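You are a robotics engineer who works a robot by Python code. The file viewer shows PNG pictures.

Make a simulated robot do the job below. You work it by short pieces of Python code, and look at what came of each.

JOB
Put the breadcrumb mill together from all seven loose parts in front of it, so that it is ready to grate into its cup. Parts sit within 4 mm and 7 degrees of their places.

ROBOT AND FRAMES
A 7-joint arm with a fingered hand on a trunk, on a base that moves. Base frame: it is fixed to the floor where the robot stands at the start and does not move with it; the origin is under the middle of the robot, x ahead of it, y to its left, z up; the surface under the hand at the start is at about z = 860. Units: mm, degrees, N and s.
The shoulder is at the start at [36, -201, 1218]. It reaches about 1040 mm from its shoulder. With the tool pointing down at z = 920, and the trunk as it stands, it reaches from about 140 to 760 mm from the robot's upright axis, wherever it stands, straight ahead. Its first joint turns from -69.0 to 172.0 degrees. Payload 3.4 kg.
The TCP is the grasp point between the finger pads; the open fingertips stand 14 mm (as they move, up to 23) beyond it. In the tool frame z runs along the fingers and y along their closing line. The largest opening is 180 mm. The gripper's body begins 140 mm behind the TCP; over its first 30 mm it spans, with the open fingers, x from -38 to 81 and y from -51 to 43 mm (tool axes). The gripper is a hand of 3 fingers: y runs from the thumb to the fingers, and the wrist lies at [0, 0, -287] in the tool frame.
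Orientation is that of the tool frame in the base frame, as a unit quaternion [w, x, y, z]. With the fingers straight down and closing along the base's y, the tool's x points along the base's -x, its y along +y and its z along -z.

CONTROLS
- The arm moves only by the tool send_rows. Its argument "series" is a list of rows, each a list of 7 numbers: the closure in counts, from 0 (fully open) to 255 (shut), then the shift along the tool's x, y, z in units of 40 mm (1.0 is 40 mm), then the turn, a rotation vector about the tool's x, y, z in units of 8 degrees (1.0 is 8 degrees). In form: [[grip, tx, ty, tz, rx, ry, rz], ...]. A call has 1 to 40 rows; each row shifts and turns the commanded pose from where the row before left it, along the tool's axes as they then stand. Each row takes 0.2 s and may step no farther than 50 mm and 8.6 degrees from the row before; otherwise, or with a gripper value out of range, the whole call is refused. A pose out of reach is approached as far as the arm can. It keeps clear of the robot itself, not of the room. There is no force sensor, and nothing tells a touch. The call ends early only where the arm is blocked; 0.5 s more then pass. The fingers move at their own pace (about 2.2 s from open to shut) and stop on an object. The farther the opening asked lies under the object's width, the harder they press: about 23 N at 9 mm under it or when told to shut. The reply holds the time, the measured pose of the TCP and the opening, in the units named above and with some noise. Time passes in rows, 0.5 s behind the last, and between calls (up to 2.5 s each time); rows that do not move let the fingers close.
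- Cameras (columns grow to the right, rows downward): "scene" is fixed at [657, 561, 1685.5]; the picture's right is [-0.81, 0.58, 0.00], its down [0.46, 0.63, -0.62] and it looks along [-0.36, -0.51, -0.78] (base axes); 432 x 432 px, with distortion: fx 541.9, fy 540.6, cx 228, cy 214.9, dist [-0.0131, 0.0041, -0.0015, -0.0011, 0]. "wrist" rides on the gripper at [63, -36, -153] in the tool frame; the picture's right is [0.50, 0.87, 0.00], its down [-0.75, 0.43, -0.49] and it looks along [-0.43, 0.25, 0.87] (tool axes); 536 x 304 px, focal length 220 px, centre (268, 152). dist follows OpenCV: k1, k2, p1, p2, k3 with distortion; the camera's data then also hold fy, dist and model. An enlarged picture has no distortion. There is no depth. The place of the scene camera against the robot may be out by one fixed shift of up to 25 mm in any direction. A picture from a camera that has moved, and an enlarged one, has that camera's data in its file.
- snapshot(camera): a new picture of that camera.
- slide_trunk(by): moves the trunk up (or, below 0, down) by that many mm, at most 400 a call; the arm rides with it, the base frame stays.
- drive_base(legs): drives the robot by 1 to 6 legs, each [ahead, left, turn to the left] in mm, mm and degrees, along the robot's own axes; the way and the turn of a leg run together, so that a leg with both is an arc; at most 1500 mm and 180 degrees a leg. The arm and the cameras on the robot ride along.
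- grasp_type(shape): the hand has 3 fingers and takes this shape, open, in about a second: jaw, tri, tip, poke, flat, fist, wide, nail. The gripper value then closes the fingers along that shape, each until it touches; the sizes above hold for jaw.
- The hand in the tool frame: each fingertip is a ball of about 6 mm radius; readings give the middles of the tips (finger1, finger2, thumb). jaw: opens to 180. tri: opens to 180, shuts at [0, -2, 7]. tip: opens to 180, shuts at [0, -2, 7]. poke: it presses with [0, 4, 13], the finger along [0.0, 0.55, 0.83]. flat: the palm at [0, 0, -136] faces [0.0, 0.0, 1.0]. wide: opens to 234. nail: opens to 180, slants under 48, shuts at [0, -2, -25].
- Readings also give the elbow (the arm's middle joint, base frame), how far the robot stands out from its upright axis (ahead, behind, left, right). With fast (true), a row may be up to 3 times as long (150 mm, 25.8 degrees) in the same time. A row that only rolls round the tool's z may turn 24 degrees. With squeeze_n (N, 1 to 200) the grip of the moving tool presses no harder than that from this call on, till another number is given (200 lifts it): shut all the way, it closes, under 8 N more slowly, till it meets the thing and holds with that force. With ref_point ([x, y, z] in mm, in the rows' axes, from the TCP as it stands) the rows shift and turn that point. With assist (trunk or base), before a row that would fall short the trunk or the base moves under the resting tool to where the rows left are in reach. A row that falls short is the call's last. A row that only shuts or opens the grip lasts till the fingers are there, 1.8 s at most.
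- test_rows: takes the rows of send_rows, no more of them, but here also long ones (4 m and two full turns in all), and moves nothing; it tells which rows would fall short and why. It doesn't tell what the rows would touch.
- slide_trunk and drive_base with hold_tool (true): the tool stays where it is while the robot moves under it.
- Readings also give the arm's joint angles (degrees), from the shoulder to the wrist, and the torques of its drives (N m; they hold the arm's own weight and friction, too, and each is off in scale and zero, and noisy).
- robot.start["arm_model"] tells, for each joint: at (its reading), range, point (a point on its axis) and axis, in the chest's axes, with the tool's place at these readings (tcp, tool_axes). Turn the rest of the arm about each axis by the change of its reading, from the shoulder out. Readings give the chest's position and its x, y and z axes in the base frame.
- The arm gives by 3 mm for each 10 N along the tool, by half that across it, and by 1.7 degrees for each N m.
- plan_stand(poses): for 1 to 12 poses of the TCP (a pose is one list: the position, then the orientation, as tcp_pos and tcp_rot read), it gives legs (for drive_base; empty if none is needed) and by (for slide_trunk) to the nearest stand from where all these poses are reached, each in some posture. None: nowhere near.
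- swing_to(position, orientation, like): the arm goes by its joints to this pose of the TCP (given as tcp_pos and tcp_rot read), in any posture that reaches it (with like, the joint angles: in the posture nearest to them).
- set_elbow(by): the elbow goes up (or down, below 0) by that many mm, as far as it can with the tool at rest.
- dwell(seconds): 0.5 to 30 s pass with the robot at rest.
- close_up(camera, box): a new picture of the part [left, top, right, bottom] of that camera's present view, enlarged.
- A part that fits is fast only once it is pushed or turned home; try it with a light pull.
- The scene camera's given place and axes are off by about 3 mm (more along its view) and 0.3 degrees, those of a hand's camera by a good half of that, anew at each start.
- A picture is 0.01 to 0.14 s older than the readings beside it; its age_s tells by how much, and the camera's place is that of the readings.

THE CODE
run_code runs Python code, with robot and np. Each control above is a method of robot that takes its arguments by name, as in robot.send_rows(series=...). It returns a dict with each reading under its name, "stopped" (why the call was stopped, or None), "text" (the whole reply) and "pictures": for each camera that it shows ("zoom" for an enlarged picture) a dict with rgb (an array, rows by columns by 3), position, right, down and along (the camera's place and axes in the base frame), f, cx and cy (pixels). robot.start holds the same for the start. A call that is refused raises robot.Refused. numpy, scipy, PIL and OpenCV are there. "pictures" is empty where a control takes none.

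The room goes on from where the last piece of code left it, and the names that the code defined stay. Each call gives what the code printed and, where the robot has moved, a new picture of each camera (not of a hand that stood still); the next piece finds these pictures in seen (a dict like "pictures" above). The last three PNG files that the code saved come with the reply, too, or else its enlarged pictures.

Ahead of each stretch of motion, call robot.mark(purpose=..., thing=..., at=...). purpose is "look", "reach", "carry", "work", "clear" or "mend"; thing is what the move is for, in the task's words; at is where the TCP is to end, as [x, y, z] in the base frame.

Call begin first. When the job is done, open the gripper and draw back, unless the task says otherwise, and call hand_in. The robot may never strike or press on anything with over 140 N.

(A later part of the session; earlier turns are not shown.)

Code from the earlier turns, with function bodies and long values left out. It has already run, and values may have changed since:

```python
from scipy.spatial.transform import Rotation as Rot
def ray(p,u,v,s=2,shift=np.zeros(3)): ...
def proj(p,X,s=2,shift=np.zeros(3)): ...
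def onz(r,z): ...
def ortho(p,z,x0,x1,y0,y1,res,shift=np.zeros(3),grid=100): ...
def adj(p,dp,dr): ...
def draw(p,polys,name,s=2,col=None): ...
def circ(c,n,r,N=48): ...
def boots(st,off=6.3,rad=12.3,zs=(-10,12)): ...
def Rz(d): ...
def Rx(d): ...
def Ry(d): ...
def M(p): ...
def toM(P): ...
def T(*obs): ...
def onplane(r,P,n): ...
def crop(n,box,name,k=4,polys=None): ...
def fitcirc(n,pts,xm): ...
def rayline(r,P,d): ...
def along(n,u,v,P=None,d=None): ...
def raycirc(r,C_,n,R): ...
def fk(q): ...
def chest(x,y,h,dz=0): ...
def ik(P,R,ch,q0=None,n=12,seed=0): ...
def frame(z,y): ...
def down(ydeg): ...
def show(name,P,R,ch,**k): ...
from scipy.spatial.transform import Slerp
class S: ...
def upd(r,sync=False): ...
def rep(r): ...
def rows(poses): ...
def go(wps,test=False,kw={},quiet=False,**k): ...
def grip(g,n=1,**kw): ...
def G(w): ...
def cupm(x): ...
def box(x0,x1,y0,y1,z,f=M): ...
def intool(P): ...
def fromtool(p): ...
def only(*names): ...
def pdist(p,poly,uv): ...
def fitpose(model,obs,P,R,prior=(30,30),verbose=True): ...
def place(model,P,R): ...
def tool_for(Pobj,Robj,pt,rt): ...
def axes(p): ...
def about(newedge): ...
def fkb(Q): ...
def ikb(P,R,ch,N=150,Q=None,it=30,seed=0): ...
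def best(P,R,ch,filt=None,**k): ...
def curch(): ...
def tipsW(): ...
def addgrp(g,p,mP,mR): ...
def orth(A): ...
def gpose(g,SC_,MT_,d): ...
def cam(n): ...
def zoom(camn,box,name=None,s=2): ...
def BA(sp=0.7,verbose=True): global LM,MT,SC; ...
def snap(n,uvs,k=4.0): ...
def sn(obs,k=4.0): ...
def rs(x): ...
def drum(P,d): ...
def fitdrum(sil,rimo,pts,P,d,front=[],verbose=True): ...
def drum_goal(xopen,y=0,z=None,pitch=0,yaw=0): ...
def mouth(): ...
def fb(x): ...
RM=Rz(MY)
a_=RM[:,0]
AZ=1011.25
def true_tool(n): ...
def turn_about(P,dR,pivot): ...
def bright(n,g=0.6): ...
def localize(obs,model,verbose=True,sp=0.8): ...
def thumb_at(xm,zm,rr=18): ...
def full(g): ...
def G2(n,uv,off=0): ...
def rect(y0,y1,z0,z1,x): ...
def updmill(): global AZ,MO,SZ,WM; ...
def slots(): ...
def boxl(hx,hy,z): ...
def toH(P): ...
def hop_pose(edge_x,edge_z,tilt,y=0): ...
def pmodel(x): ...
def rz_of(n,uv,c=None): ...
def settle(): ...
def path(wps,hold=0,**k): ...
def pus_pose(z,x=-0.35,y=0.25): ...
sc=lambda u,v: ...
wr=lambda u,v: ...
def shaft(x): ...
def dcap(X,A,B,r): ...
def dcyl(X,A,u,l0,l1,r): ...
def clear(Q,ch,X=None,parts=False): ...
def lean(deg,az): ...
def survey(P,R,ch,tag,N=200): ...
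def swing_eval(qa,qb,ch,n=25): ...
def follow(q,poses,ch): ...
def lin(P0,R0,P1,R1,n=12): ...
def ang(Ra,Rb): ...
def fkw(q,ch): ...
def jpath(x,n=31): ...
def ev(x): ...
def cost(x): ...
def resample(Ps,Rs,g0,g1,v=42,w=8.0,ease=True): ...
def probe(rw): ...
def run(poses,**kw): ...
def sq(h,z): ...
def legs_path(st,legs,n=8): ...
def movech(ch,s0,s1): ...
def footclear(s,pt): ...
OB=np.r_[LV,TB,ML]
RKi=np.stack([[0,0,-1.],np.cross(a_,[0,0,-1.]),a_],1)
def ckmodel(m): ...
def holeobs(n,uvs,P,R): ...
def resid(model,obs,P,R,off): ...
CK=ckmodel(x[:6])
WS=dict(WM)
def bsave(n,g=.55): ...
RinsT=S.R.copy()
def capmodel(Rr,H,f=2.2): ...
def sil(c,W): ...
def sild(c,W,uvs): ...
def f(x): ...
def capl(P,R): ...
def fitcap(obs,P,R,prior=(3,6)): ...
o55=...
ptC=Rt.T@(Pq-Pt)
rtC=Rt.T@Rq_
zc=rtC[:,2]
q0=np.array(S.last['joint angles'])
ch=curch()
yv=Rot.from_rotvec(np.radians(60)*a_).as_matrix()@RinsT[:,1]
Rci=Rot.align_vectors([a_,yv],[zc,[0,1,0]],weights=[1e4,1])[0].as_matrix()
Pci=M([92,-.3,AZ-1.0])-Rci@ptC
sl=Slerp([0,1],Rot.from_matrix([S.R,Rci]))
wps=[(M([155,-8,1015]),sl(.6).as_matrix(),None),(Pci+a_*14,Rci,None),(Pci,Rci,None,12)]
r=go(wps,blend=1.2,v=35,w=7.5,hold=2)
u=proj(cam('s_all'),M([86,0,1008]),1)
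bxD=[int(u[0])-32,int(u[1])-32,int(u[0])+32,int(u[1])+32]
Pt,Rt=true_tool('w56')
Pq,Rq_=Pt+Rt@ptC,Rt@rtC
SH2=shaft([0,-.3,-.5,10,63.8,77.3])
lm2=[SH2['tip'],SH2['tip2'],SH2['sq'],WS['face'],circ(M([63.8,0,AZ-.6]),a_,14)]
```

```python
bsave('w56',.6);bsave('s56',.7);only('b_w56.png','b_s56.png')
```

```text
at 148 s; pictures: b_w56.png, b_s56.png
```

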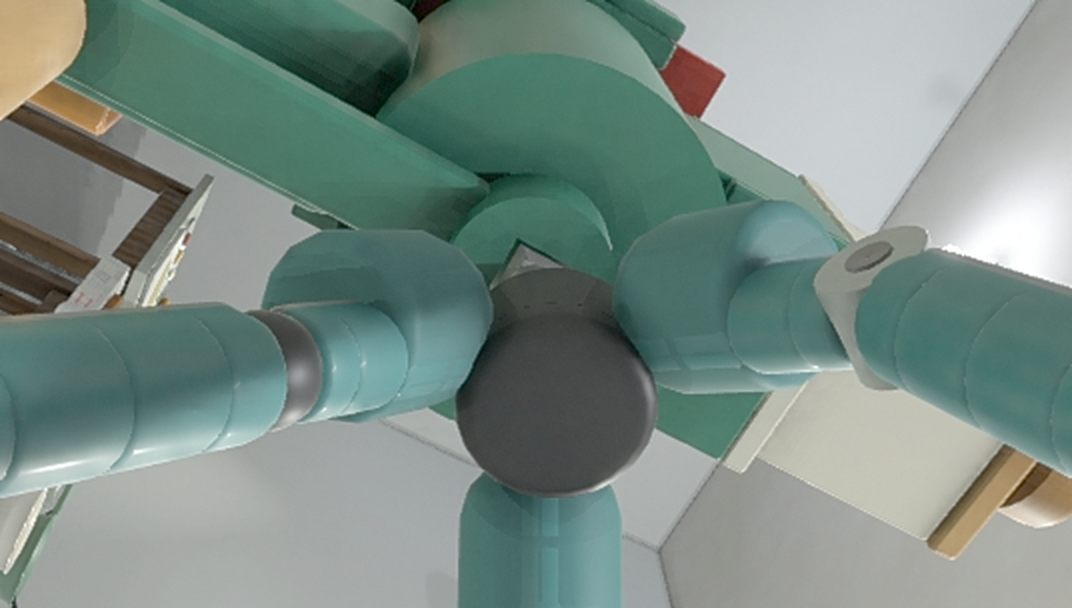

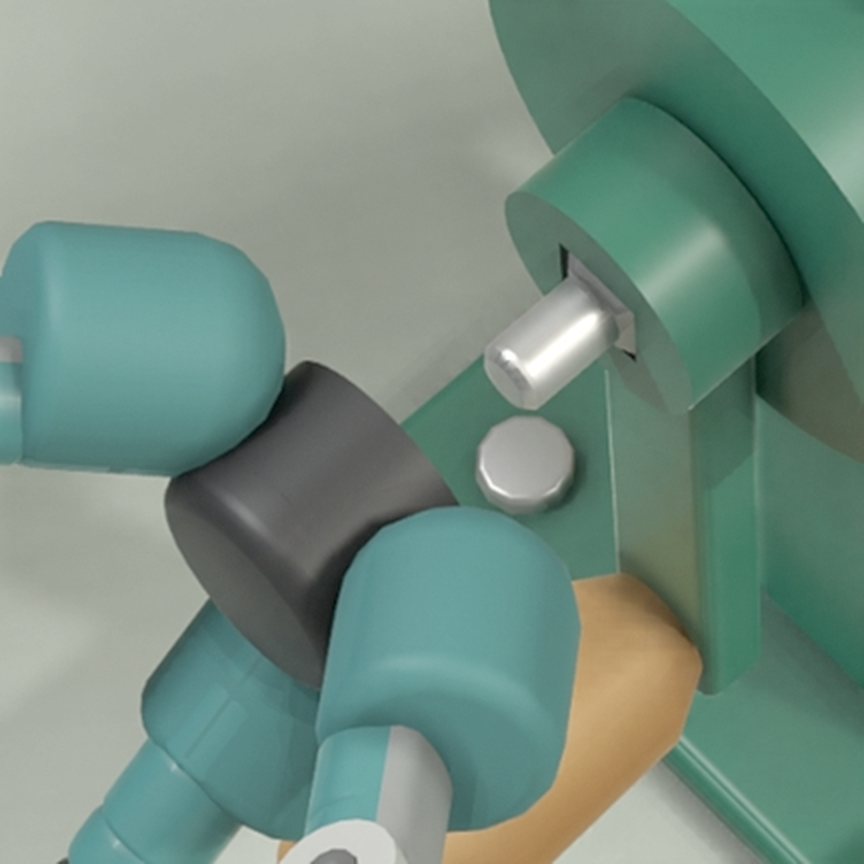

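```python
localize([('w56','face',[(378,118),(440,75),(530,53),(620,72),(690,125),(720,190),(430,407)]),('w56','so3',[(721,458)])],WS,sp=1.0)
Ph,Rh=M([63.8,0,AZ-1]),RKi
ob=[('w56c','top',[(395,115),(450,60),(525,39),(600,62),(662,130)]),('s56','top',[(505,205),(525,190),(680,413),(692,385),(600,240),(540,290)]),('s56','bot',[(630,97),(720,155),(800,280)])]+holeobs('s56',[(561,242),(636,361)],Ph,Rh)+holeobs('w56c',[(507,110)],Ph,Rh)
Ph,Rh=fitpose(CK,ob,Ph,Rh,prior=(2,3));print('hub',toM(Ph),(RM.T@Rh).round(3))
for z in (1009.5,1010,1010.5): print('tip',toM(onz(ray(cam('s56'),507,378),z)))
o56={'w56c':[(462,196),(500,172),(570,159),(620,166),(665,187),(398,385),(410,440),(445,503),(500,537),(565,548),(630,538),(695,498),(733,435),(742,380)],
 's56':[(290,372),(310,361),(350,380),(400,423),(455,500),(165,500),(175,540),(210,595),(260,652),(310,686)]}
Pt,Rt=true_tool('w56');Pq,Rq_=fitcap(o56,Pt+Rt@ptC,Rt@rtC,prior=(3,4))
print('cap front',toM(Pq),'axis',RM.T@Rq_[:,2],'tool err',RM.T@(Pt-S.P))
ptC=Rt.T@(Pq-Pt);rtC=Rt.T@Rq_;print(ptC,rtC[:,2])
draw(bright('w56c'),capl(Pq,Rq_)+place(CK,Ph,Rh),'o1.png');draw(cam('s56'),capl(Pq,Rq_)+place(CK,Ph,Rh),'o2.png');only('o1.png','o2.png')
```

```text
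loc [ 0.52  0.01  0.42 -0.01  0.   -0.01] [ 0.7 -0.1 -0.2 -0.2  0.2 -0.3 -0.1 -0.7  0.1]
dx [-0.09 -0.31 -0.18 -1.7   0.06  0.07] res [ 0.2  0.1  0.1 -0.3 -0.1  0.   0.1 -0.  -0.1  0.1 -0.   0.1  0.1 -0.   0.  -0.1  0.1  0.2 -0.1 -0.2] sd [0.12 0.13 0.17 1.81 0.81 0.77]
hub [  63.67   -0.29 1009.17] [[-0.01 -0.    1.  ]
 [-0.03  1.    0.  ]
 [-1.   -0.03 -0.01]]
tip [  76.08   -0.38 1009.5 ]
tip [  76.24   -0.18 1010.  ]
tip [  76.39    0.02 1010.5 ]
dx [-0.32 -0.76  0.37  0.22  2.02] [ 0.   0.  -0.1  0.   0.1  0.  -0.2  0.2  0.1 -0.1 -0.   0.  -0.   0.1  0.1 -0.1 -0.   0.1 -0.3 -0.2 -0.1  0.   0.1 -0.2] sd [0.08 0.07 0.06 0.57 0.51]
cap front [  91.48   -0.33 1012.05] axis [ 1.    0.02 -0.03] tool err [-0.1   0.87  2.02]
[ 1.37  2.54 16.67] [ 0. -0. -1.]
at 148 s; pictures: o1.png, o2.png
```

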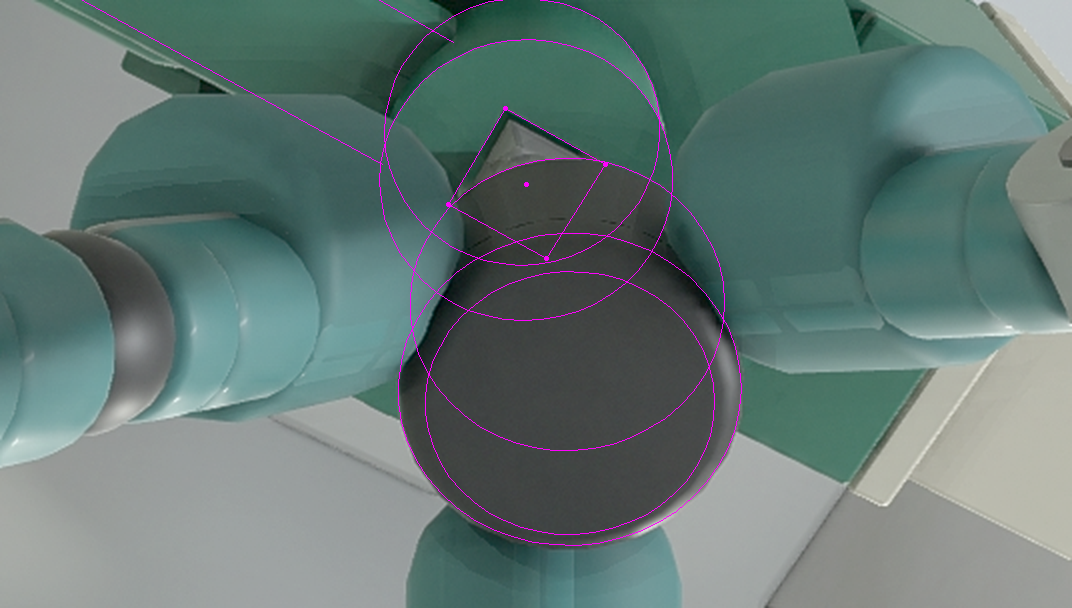

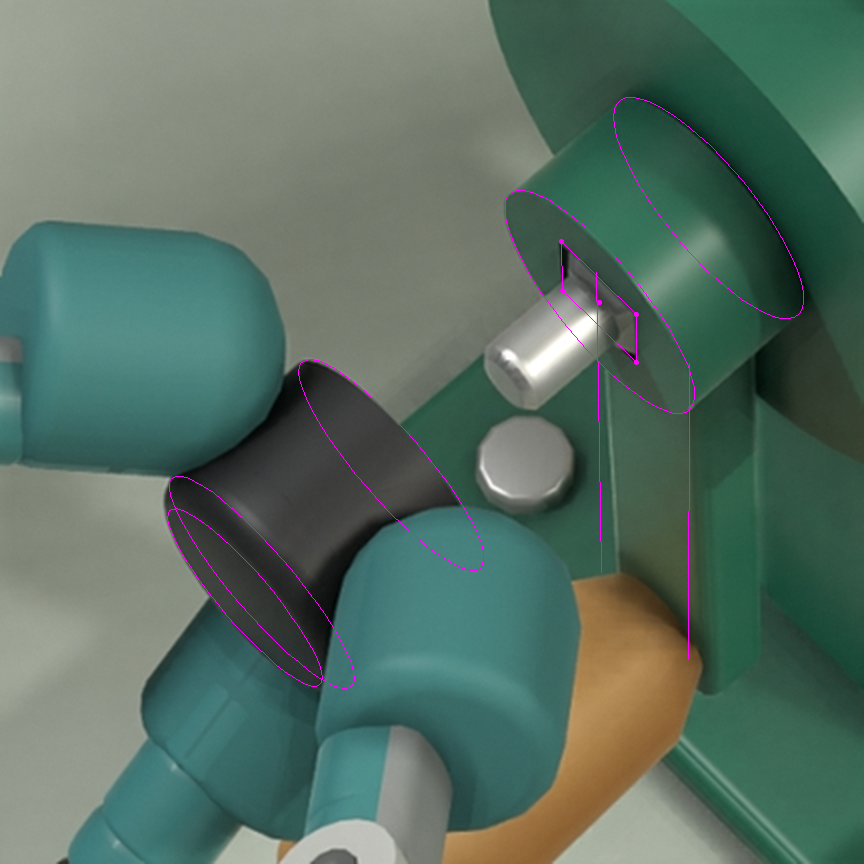

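```python
ax=RM.T@Rq_[:,2];dR=Rot.from_rotvec(RM@np.cross(ax,[1,0,0])).as_matrix()
Rn=dR@S.R
front_cmd=S.P+S.R@ptC
PC0=front_cmd+RM@(np.array([0,-.3,1009.7])-toM(Pq))-Rn@ptC   # commanded TCP for the cap's front at x_M=0
r=go([(PC0+a_*84,Rn,None,6),(PC0+a_*78.3,None,None,5)],hold=2)
zoom('wrist',[193,65,343,170],'w57');zoom('wrist',[218,95,318,157],'w57c')
u=proj(cam('s_all'),M([76,0,1008]),1);bxD=[int(u[0])-28,int(u[1])-28,int(u[0])+28,int(u[1])+28];zoom('scene',bxD,'s57')
Pt,Rt=true_tool('w57');Pq,Rq_=Pt+Rt@ptC,Rt@rtC;print(toM(Pq),RM.T@Rq_[:,2])
tipm=[circ(M([76.2,-.3,1009.7]),a_,3),circ(Ph,Rh[:,2],14),WS['face']]
tg=capl(M([toM(Pq)[0],-.3,1009.7]),RKi)
draw(bright('w57'),tg+tipm,'o1.png');draw(bright('s57',.7),tg+tipm,'o2.png');bsave('w57c',.6);only('o1.png','o2.png','b_w57c.png')
```

```text
t 149.6 stop None tcp [512.1, 272.2, 1006.9] err [1.  1.7 1.7] [0.01 0.05 0.13] w 21.4 
  tips [[15.6, 10.3, 5.2], [-13.0, 8.5, 7.3], [0.5, -13.6, 6.3]] 
  q [47.2, 23.4, -43.4, 55.1, 135.4, -73.0, -93.4] elb [925.4, -10.5, 1126.5] tq [23.17, 1.64, 4.45, 5.63, 0.86, -0.06, -0.02]
[  79.62    0.06 1008.98] [1. 0. 0.]
at 150 s; pictures: scene, wrist, o1.png, o2.png, b_w57c.png
```

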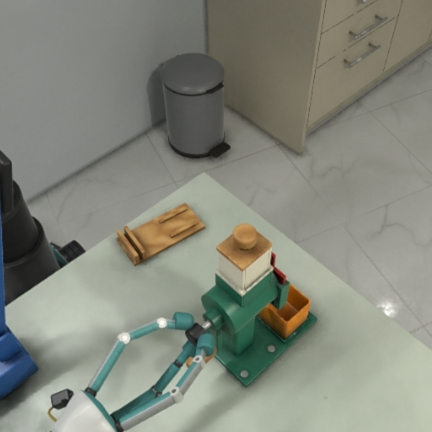

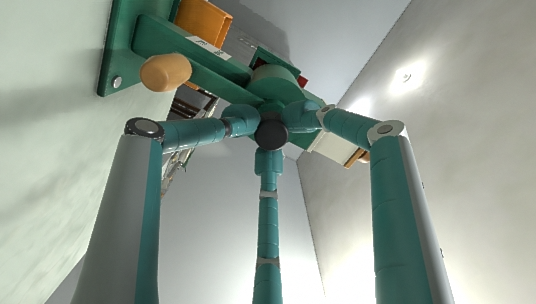

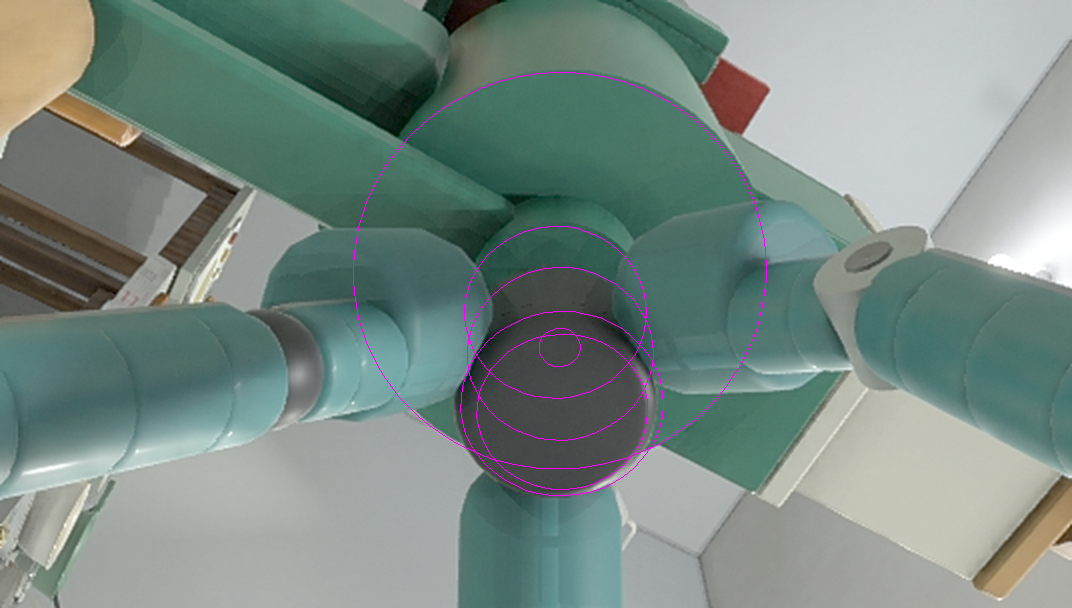

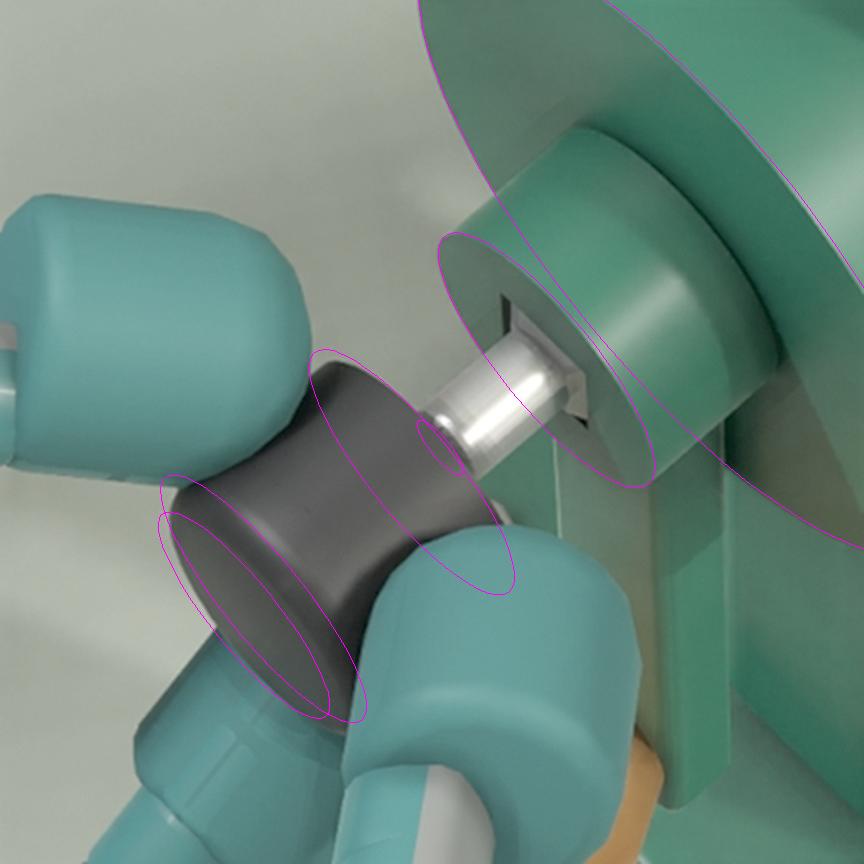

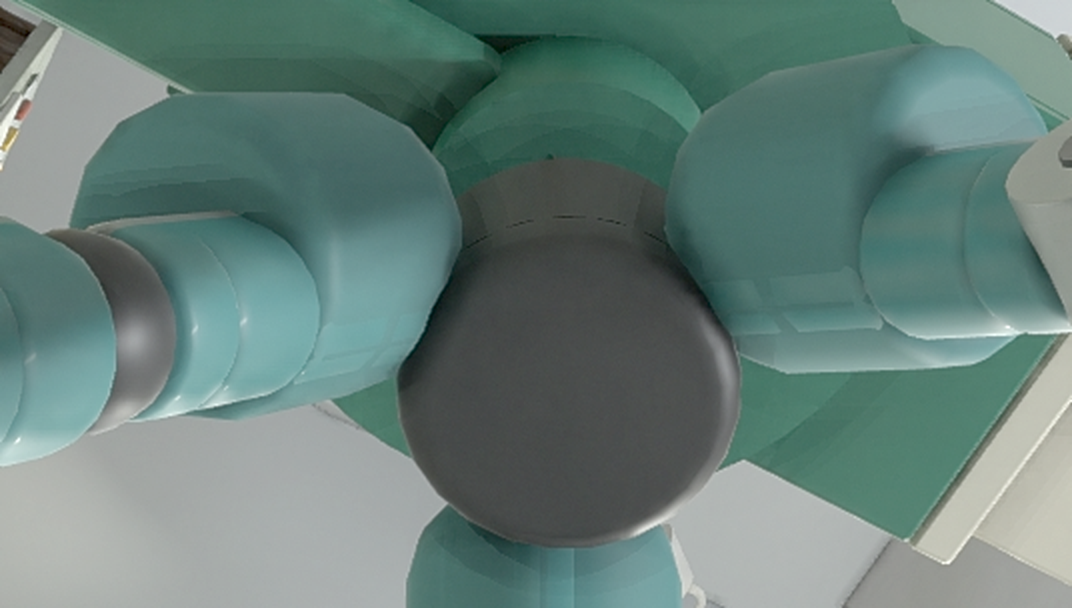

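```python
localize([('w57','face',[(402,140),(470,90),(560,70),(650,90),(720,145)]),('w57','so3',[(758,493)])],WS,sp=1.0)
o57={'w57c':[(462,194),(500,170),(570,157),(620,164),(665,186),(397,383),(409,438),(444,502),(500,536),(565,547),(630,537),(695,497),(732,434),(741,378)],
 's57':[(318,372),(338,362),(380,380),(425,420),(470,472),(500,520),(169,512),(180,555),(215,620),(270,685),(340,731)]}
Pt,Rt=true_tool('w57');Pq,Rq_=fitcap(o57,Pt+Rt@ptC,Rt@rtC,prior=(2,2))
print('cap front',toM(Pq),'axis',RM.T@Rq_[:,2],'tool err',RM.T@(Pt-S.P))
draw(bright('s57',.7),capl(Pq,Rq_),'o2.png');only('o2.png')
```

```text
loc [-0.35  0.23  0.39 -0.01 -0.   -0.  ] [ 0.1  0.   0.1 -0.  -0.2 -1.1 -0. ]
dx [-0.15 -0.   -0.12  1.12  0.01] [ 0.1  0.2  0.1  0.2  0.3 -0.  -0.2  0.2  0.1 -0.   0.1  0.2  0.1  0.1 -0.6 -0.7 -0.3 -0.1  0.  -0.  -0.5 -0.4 -0.1 -0.  -0. ] sd [0.07 0.08 0.07 0.51 0.69]
cap front [  79.17    0.52 1009.35] axis [ 1.   -0.01 -0.01] tool err [0.91 1.54 1.68]
at 150 s; pictures: o2.png
```

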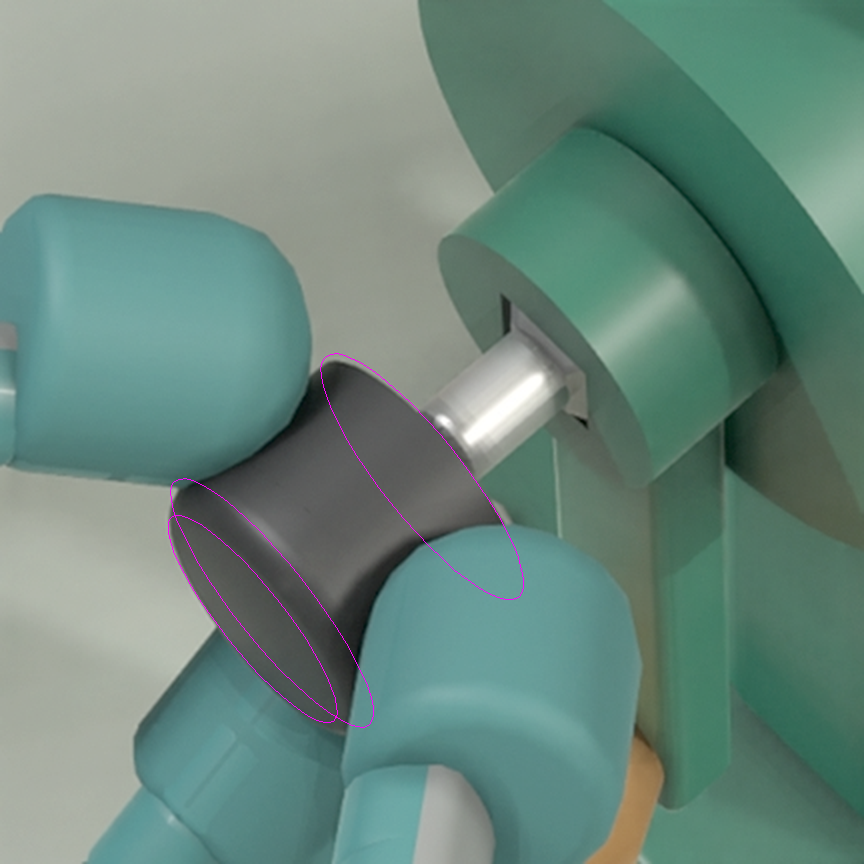

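```python
PC0=PC0+RM@np.array([0,-1.0,0.3])
r=go([(PC0+a_*76.5,None,None,2),(PC0+a_*69.5,None,None,3)],hold=1)
print(RM.T@(S.mP-S.P))
zoom('wrist',[218,95,318,157],'w58c');zoom('scene',bxD,'s58')
Pt,Rt=true_tool('w58c');Pq,Rq_=Pt+Rt@ptC,Rt@rtC;print(toM(Pq))
tg=capl(M([toM(Pq)[0],-.3,1009.7]),RKi)
draw(bright('s58',.7),tg,'o2.png');bsave('w58c',.6);only('o2.png','b_w58c.png')
```

```text
t 151.2 stop None tcp [502.4, 269.2, 1005.4] err [-0.2  1.  -0.1] [-0.05  0.1  -0.05] w 21.0 
  tips [[15.6, 10.3, 5.2], [-13.0, 8.5, 7.3], [0.5, -13.6, 6.3]] 
  q [47.4, 23.6, -45.2, 56.4, 136.6, -71.2, -93.4] elb [925.2, -8.1, 1128.1] tq [22.86, 1.18, 4.61, 6.14, 0.84, -0.34, -0.04]
[-0.04  1.01 -0.05]
[  69.06   -1.56 1008.43]
at 151 s; pictures: scene, wrist, z_s58.png, o2.png, b_w58c.png
```

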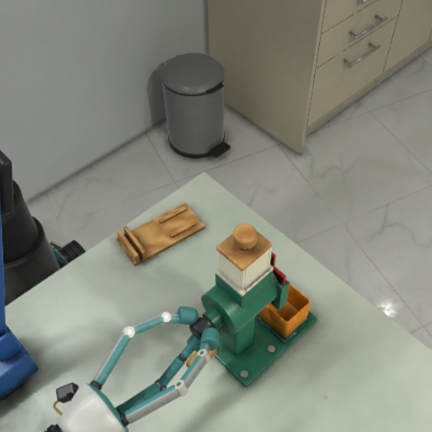

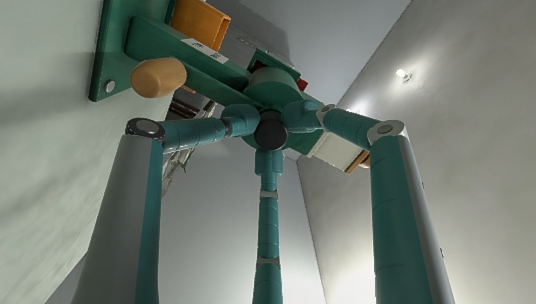

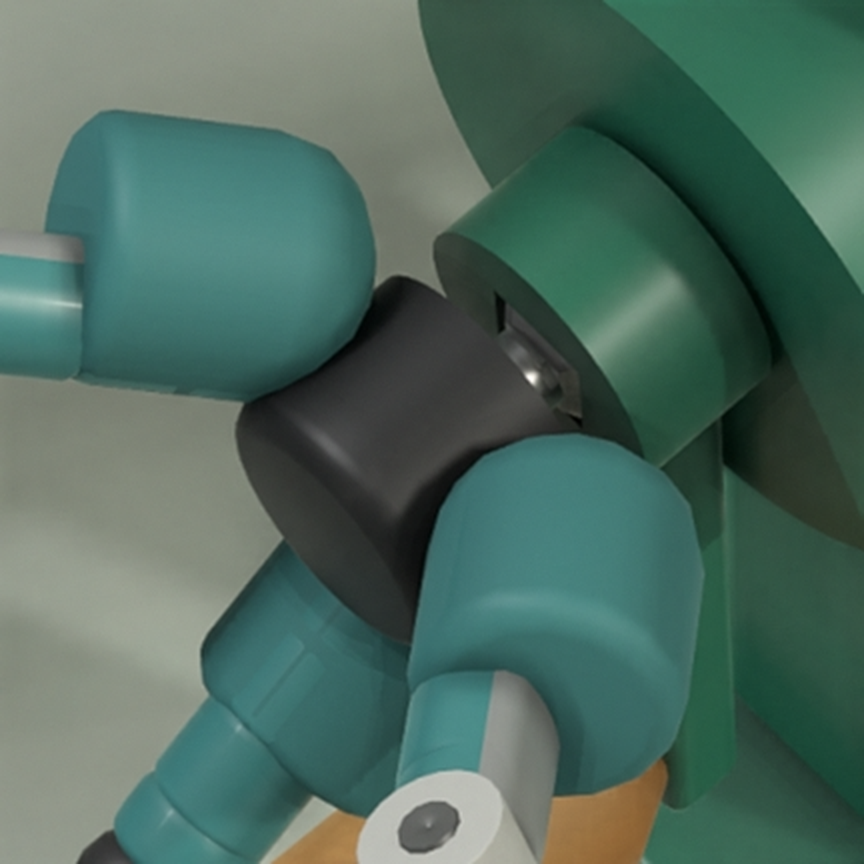

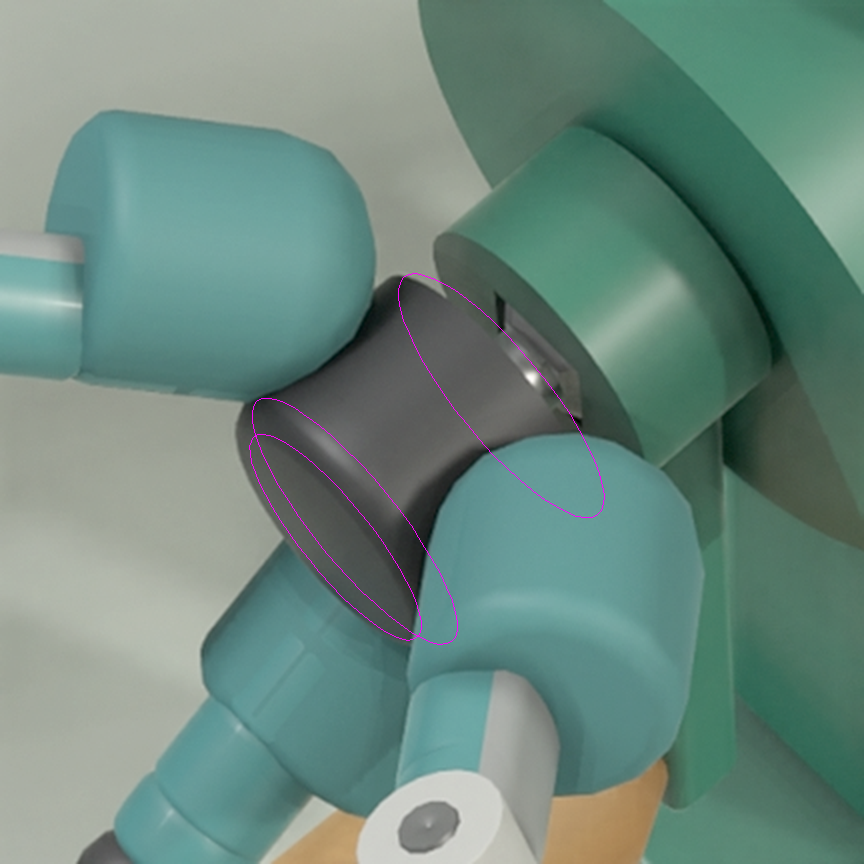

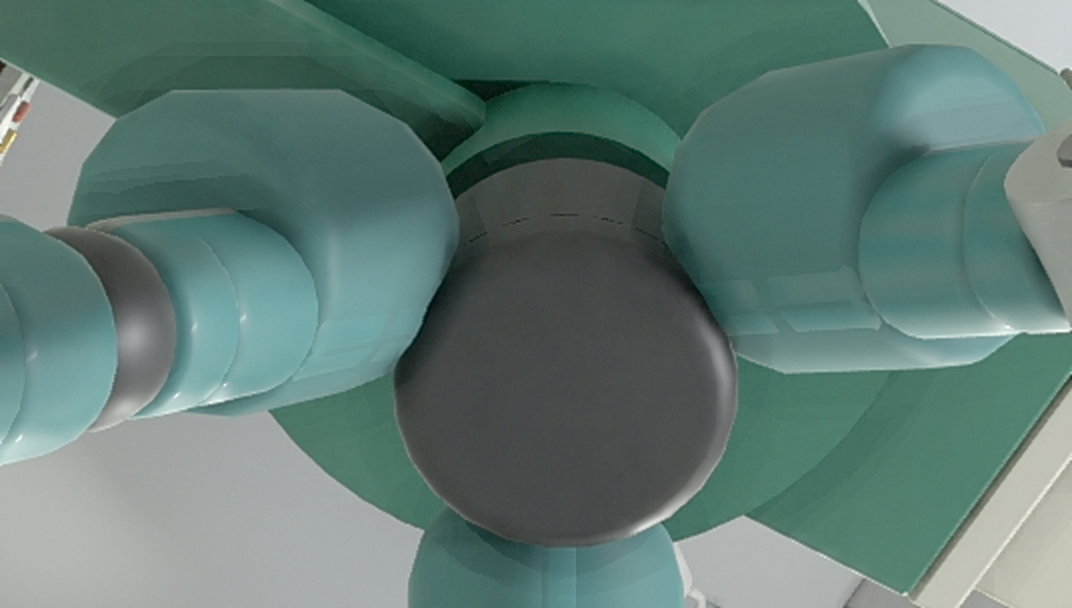

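```python
PC0=PC0+RM@np.array([0,0.4,0.0])
robot.mark(purpose='work',thing='cap',at=[float(v) for v in PC0+a_*64])
r=go([(PC0+a_*60.0,None,None,2.5)],hold=1)
print(RM.T@(S.mP-S.P))
zoom('wrist',[218,95,318,157],'w59c');zoom('scene',bxD,'s59')
Pt,Rt=true_tool('w59c');Pq,Rq_=Pt+Rt@ptC,Rt@rtC;print(toM(Pq))
tg=capl(M([64,-.3,1009.7]),RKi)
draw(bright('s59',.7),tg,'o2.png');bsave('w59c',.6);only('o2.png','b_w59c.png')
```

```text
t 152.6 stop None tcp [495.6, 268.8, 1005.0] err [ 2.5  1.6 -0.5] [-0.21  0.03 -0.1 ] w 21.0 
  tips [[15.6, 10.3, 5.2], [-13.0, 8.5, 7.3], [0.5, -13.6, 6.3]] 
  q [47.3, 23.0, -45.2, 56.6, 136.1, -70.5, -93.2] elb [921.9, -6.3, 1125.8] tq [21.85, -3.01, 3.73, 7.54, 0.8, -0.52, 0.0]
[ 2.67  1.2  -0.45]
[  63.16   -1.85 1007.88]
at 153 s; pictures: scene, wrist, z_s59.png, o2.png, b_w59c.png
```

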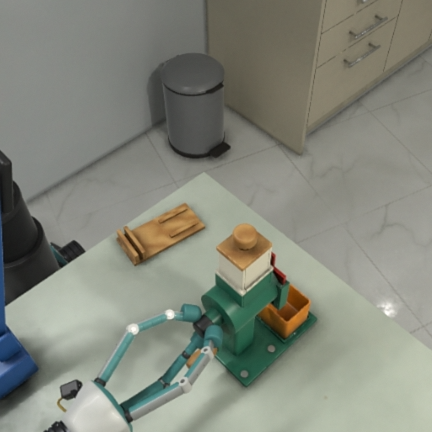

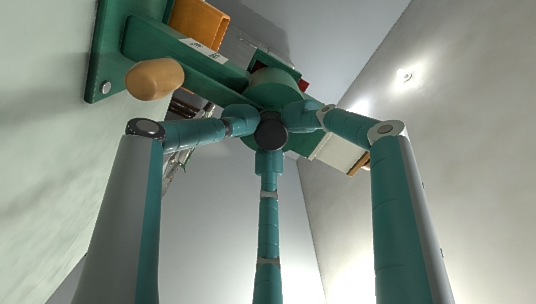

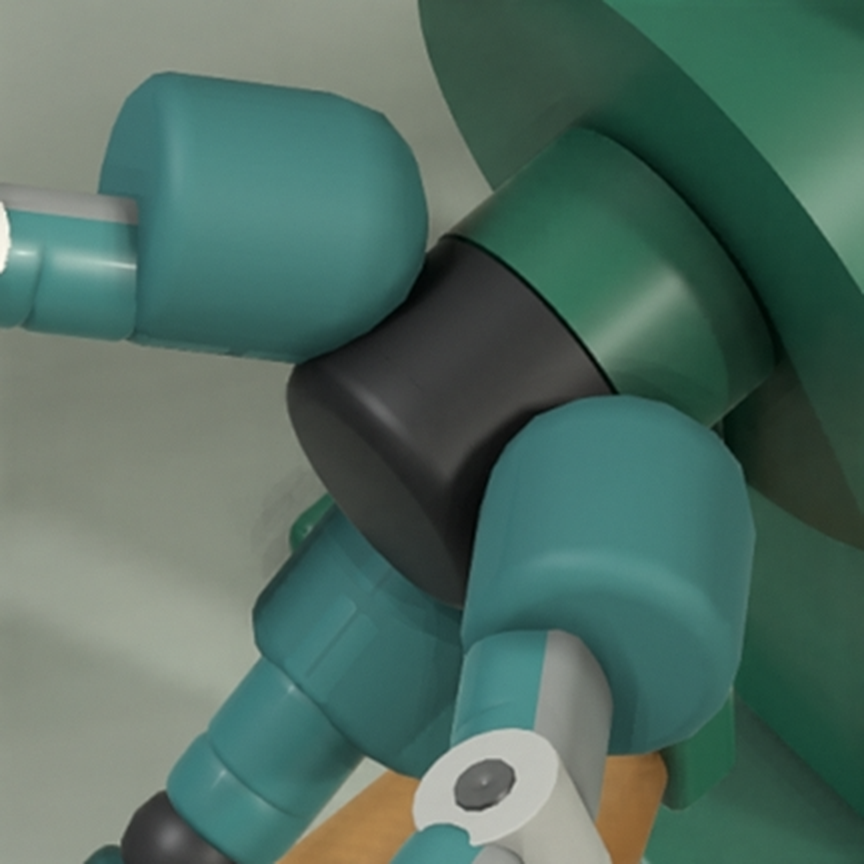

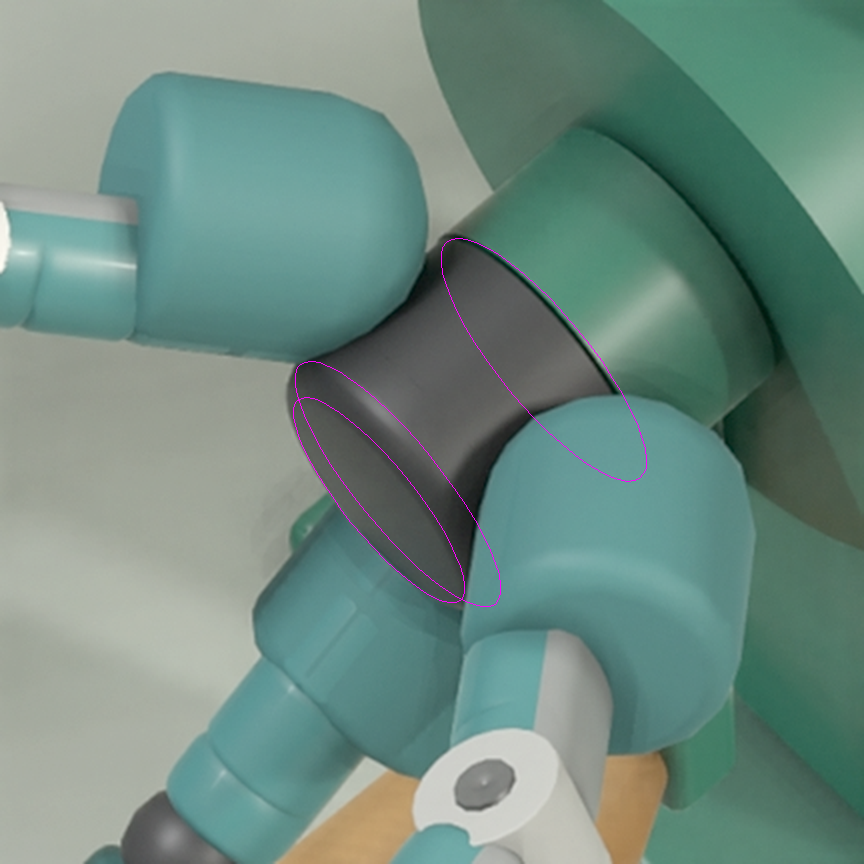

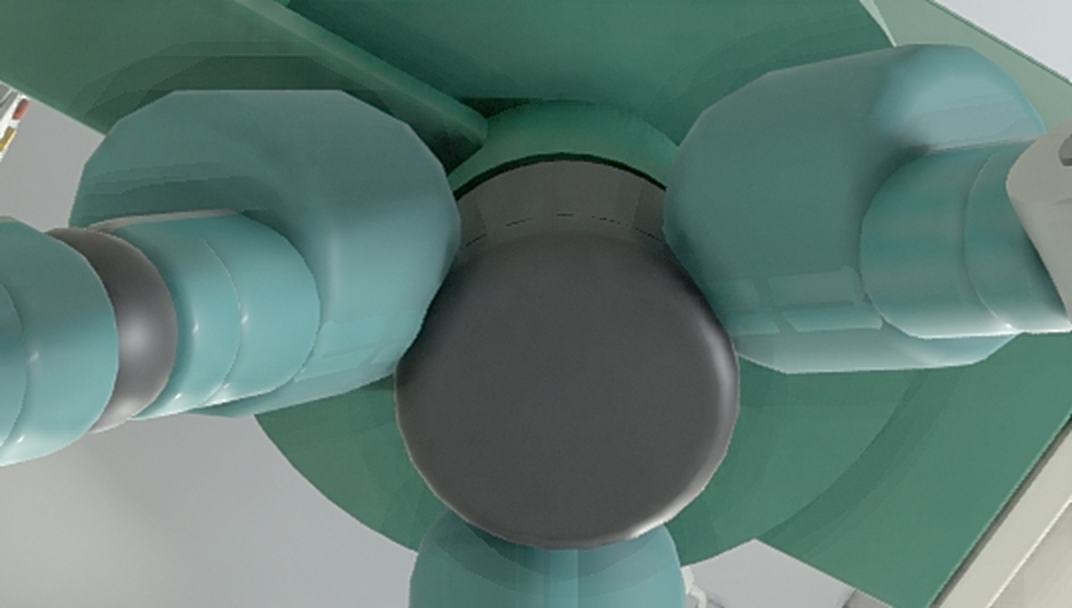

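```python
r=go([(PC0+a_*68.0,None,None,3)],hold=1)
print(RM.T@(S.mP-S.P))
zoom('wrist',[218,95,318,157],'w60c');zoom('scene',bxD,'s60')
Pt,Rt=true_tool('w60c');Pq,Rq_=Pt+Rt@ptC,Rt@rtC;print(toM(Pq))
bsave('s60',.7);bsave('w60c',.6);only('b_s60.png','b_w60c.png')
```

```text
t 153.8 stop None tcp [500.2, 268.5, 1006.5] err [-0.8  0.1  1. ] [-0.1   0.04  0.02] w 21.3 
  tips [[15.6, 10.3, 5.2], [-13.0, 8.5, 7.3], [0.5, -13.6, 6.3]] 
  q [47.3, 23.2, -44.8, 56.2, 136.0, -71.2, -93.3] elb [922.0, -7.5, 1125.3] tq [22.73, 2.04, 4.81, 5.52, 0.62, -0.22, -0.03]
[-0.82  0.23  1.05]
[  67.42   -1.61 1008.84]
at 154 s; pictures: scene, wrist, z_s60.png, b_s60.png, b_w60c.png
```

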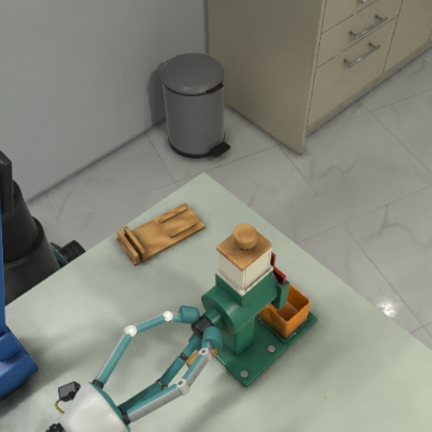

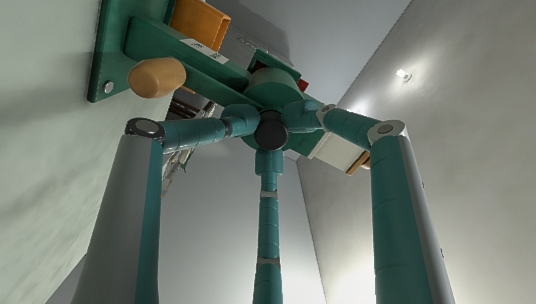

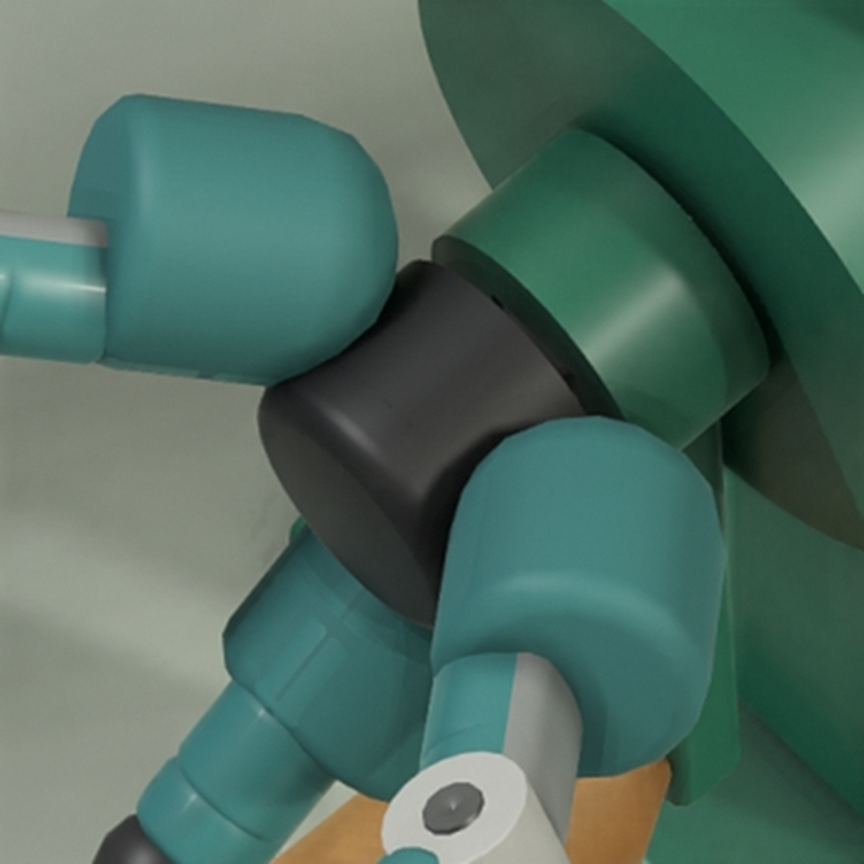

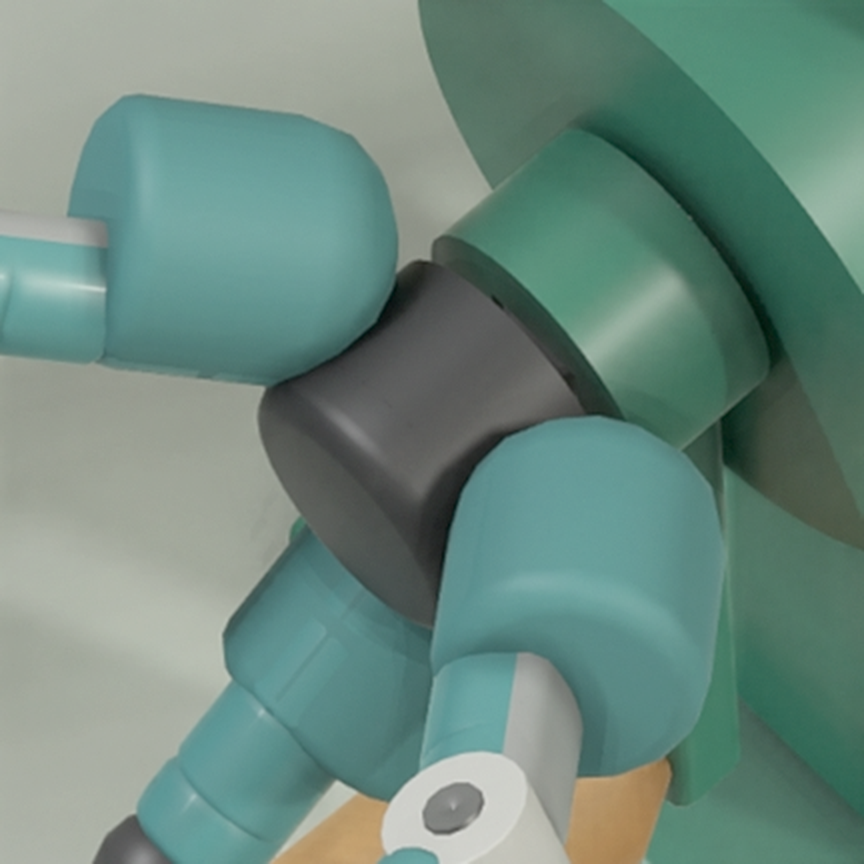

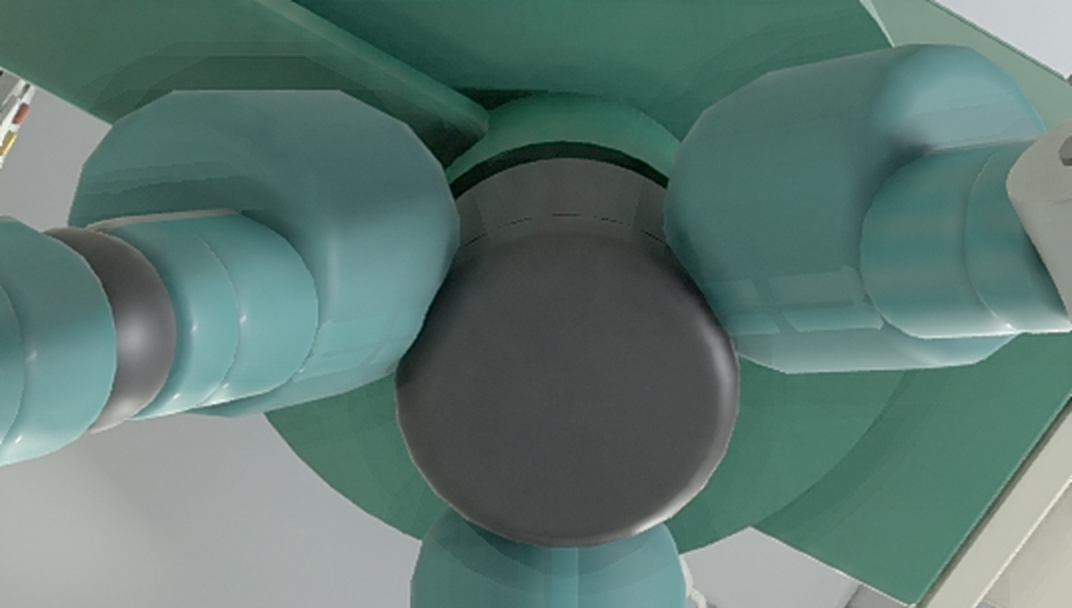

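```python
C0=PC0+S.R@ptC      # commanded place of the cap's front centre at x_M=0
R0_=S.R.copy()
def cappose(x,roll=0,tilt=None,d=(0,0,0)):
    R=Rot.from_rotvec(-a_*np.radians(roll)).as_matrix()@R0_
    if tilt is not None: R=Rot.from_rotvec(RM@np.radians(tilt)).as_matrix()@R
    return C0+a_*x+RM@np.array(d,float)-R@ptC,R
wps=[(*cappose(60),None,4)]+[(*cappose(60-3.5*k/6,15*k),None,4) for k in range(1,7)]
go(wps,test=True,w=8)
r=go(wps,w=8,hold=1)
print(RM.T@(S.mP-S.P))
zoom('scene',bxD,'s61');zoom('wrist',[218,95,318,157],'w61c');bsave('s61',.7);bsave('w61c',.6);only('b_s61.png','b_w61c.png')
```

```text
15 every row is in reach
fingertips at the last pose, as now bent (base frame): [[483.0, 272.0, 1021.0], [482.0, 270.0, 994.0], [486.0, 249.0, 1007.0]]
t 157.6 stop None tcp [491.7, 263.8, 1005.2] err [ 1.5  0.9 -1.4] [ 0.15 -0.47  0.05] w 18.5 
  tips [[14.7, -4.0, 4.0], [-0.1, 16.4, 4.0], [-0.3, -7.6, 3.7]] 
  q [48.9, 24.5, -50.5, 57.5, 141.0, -68.0, -5.1] elb [930.2, -7.5, 1134.1] tq [23.24, -0.02, 5.72, 6.85, 1.41, -0.16, -0.01]
[ 1.59  0.71 -1.37]
at 158 s; pictures: scene, wrist, z_w61c.png, b_s61.png, b_w61c.png
```

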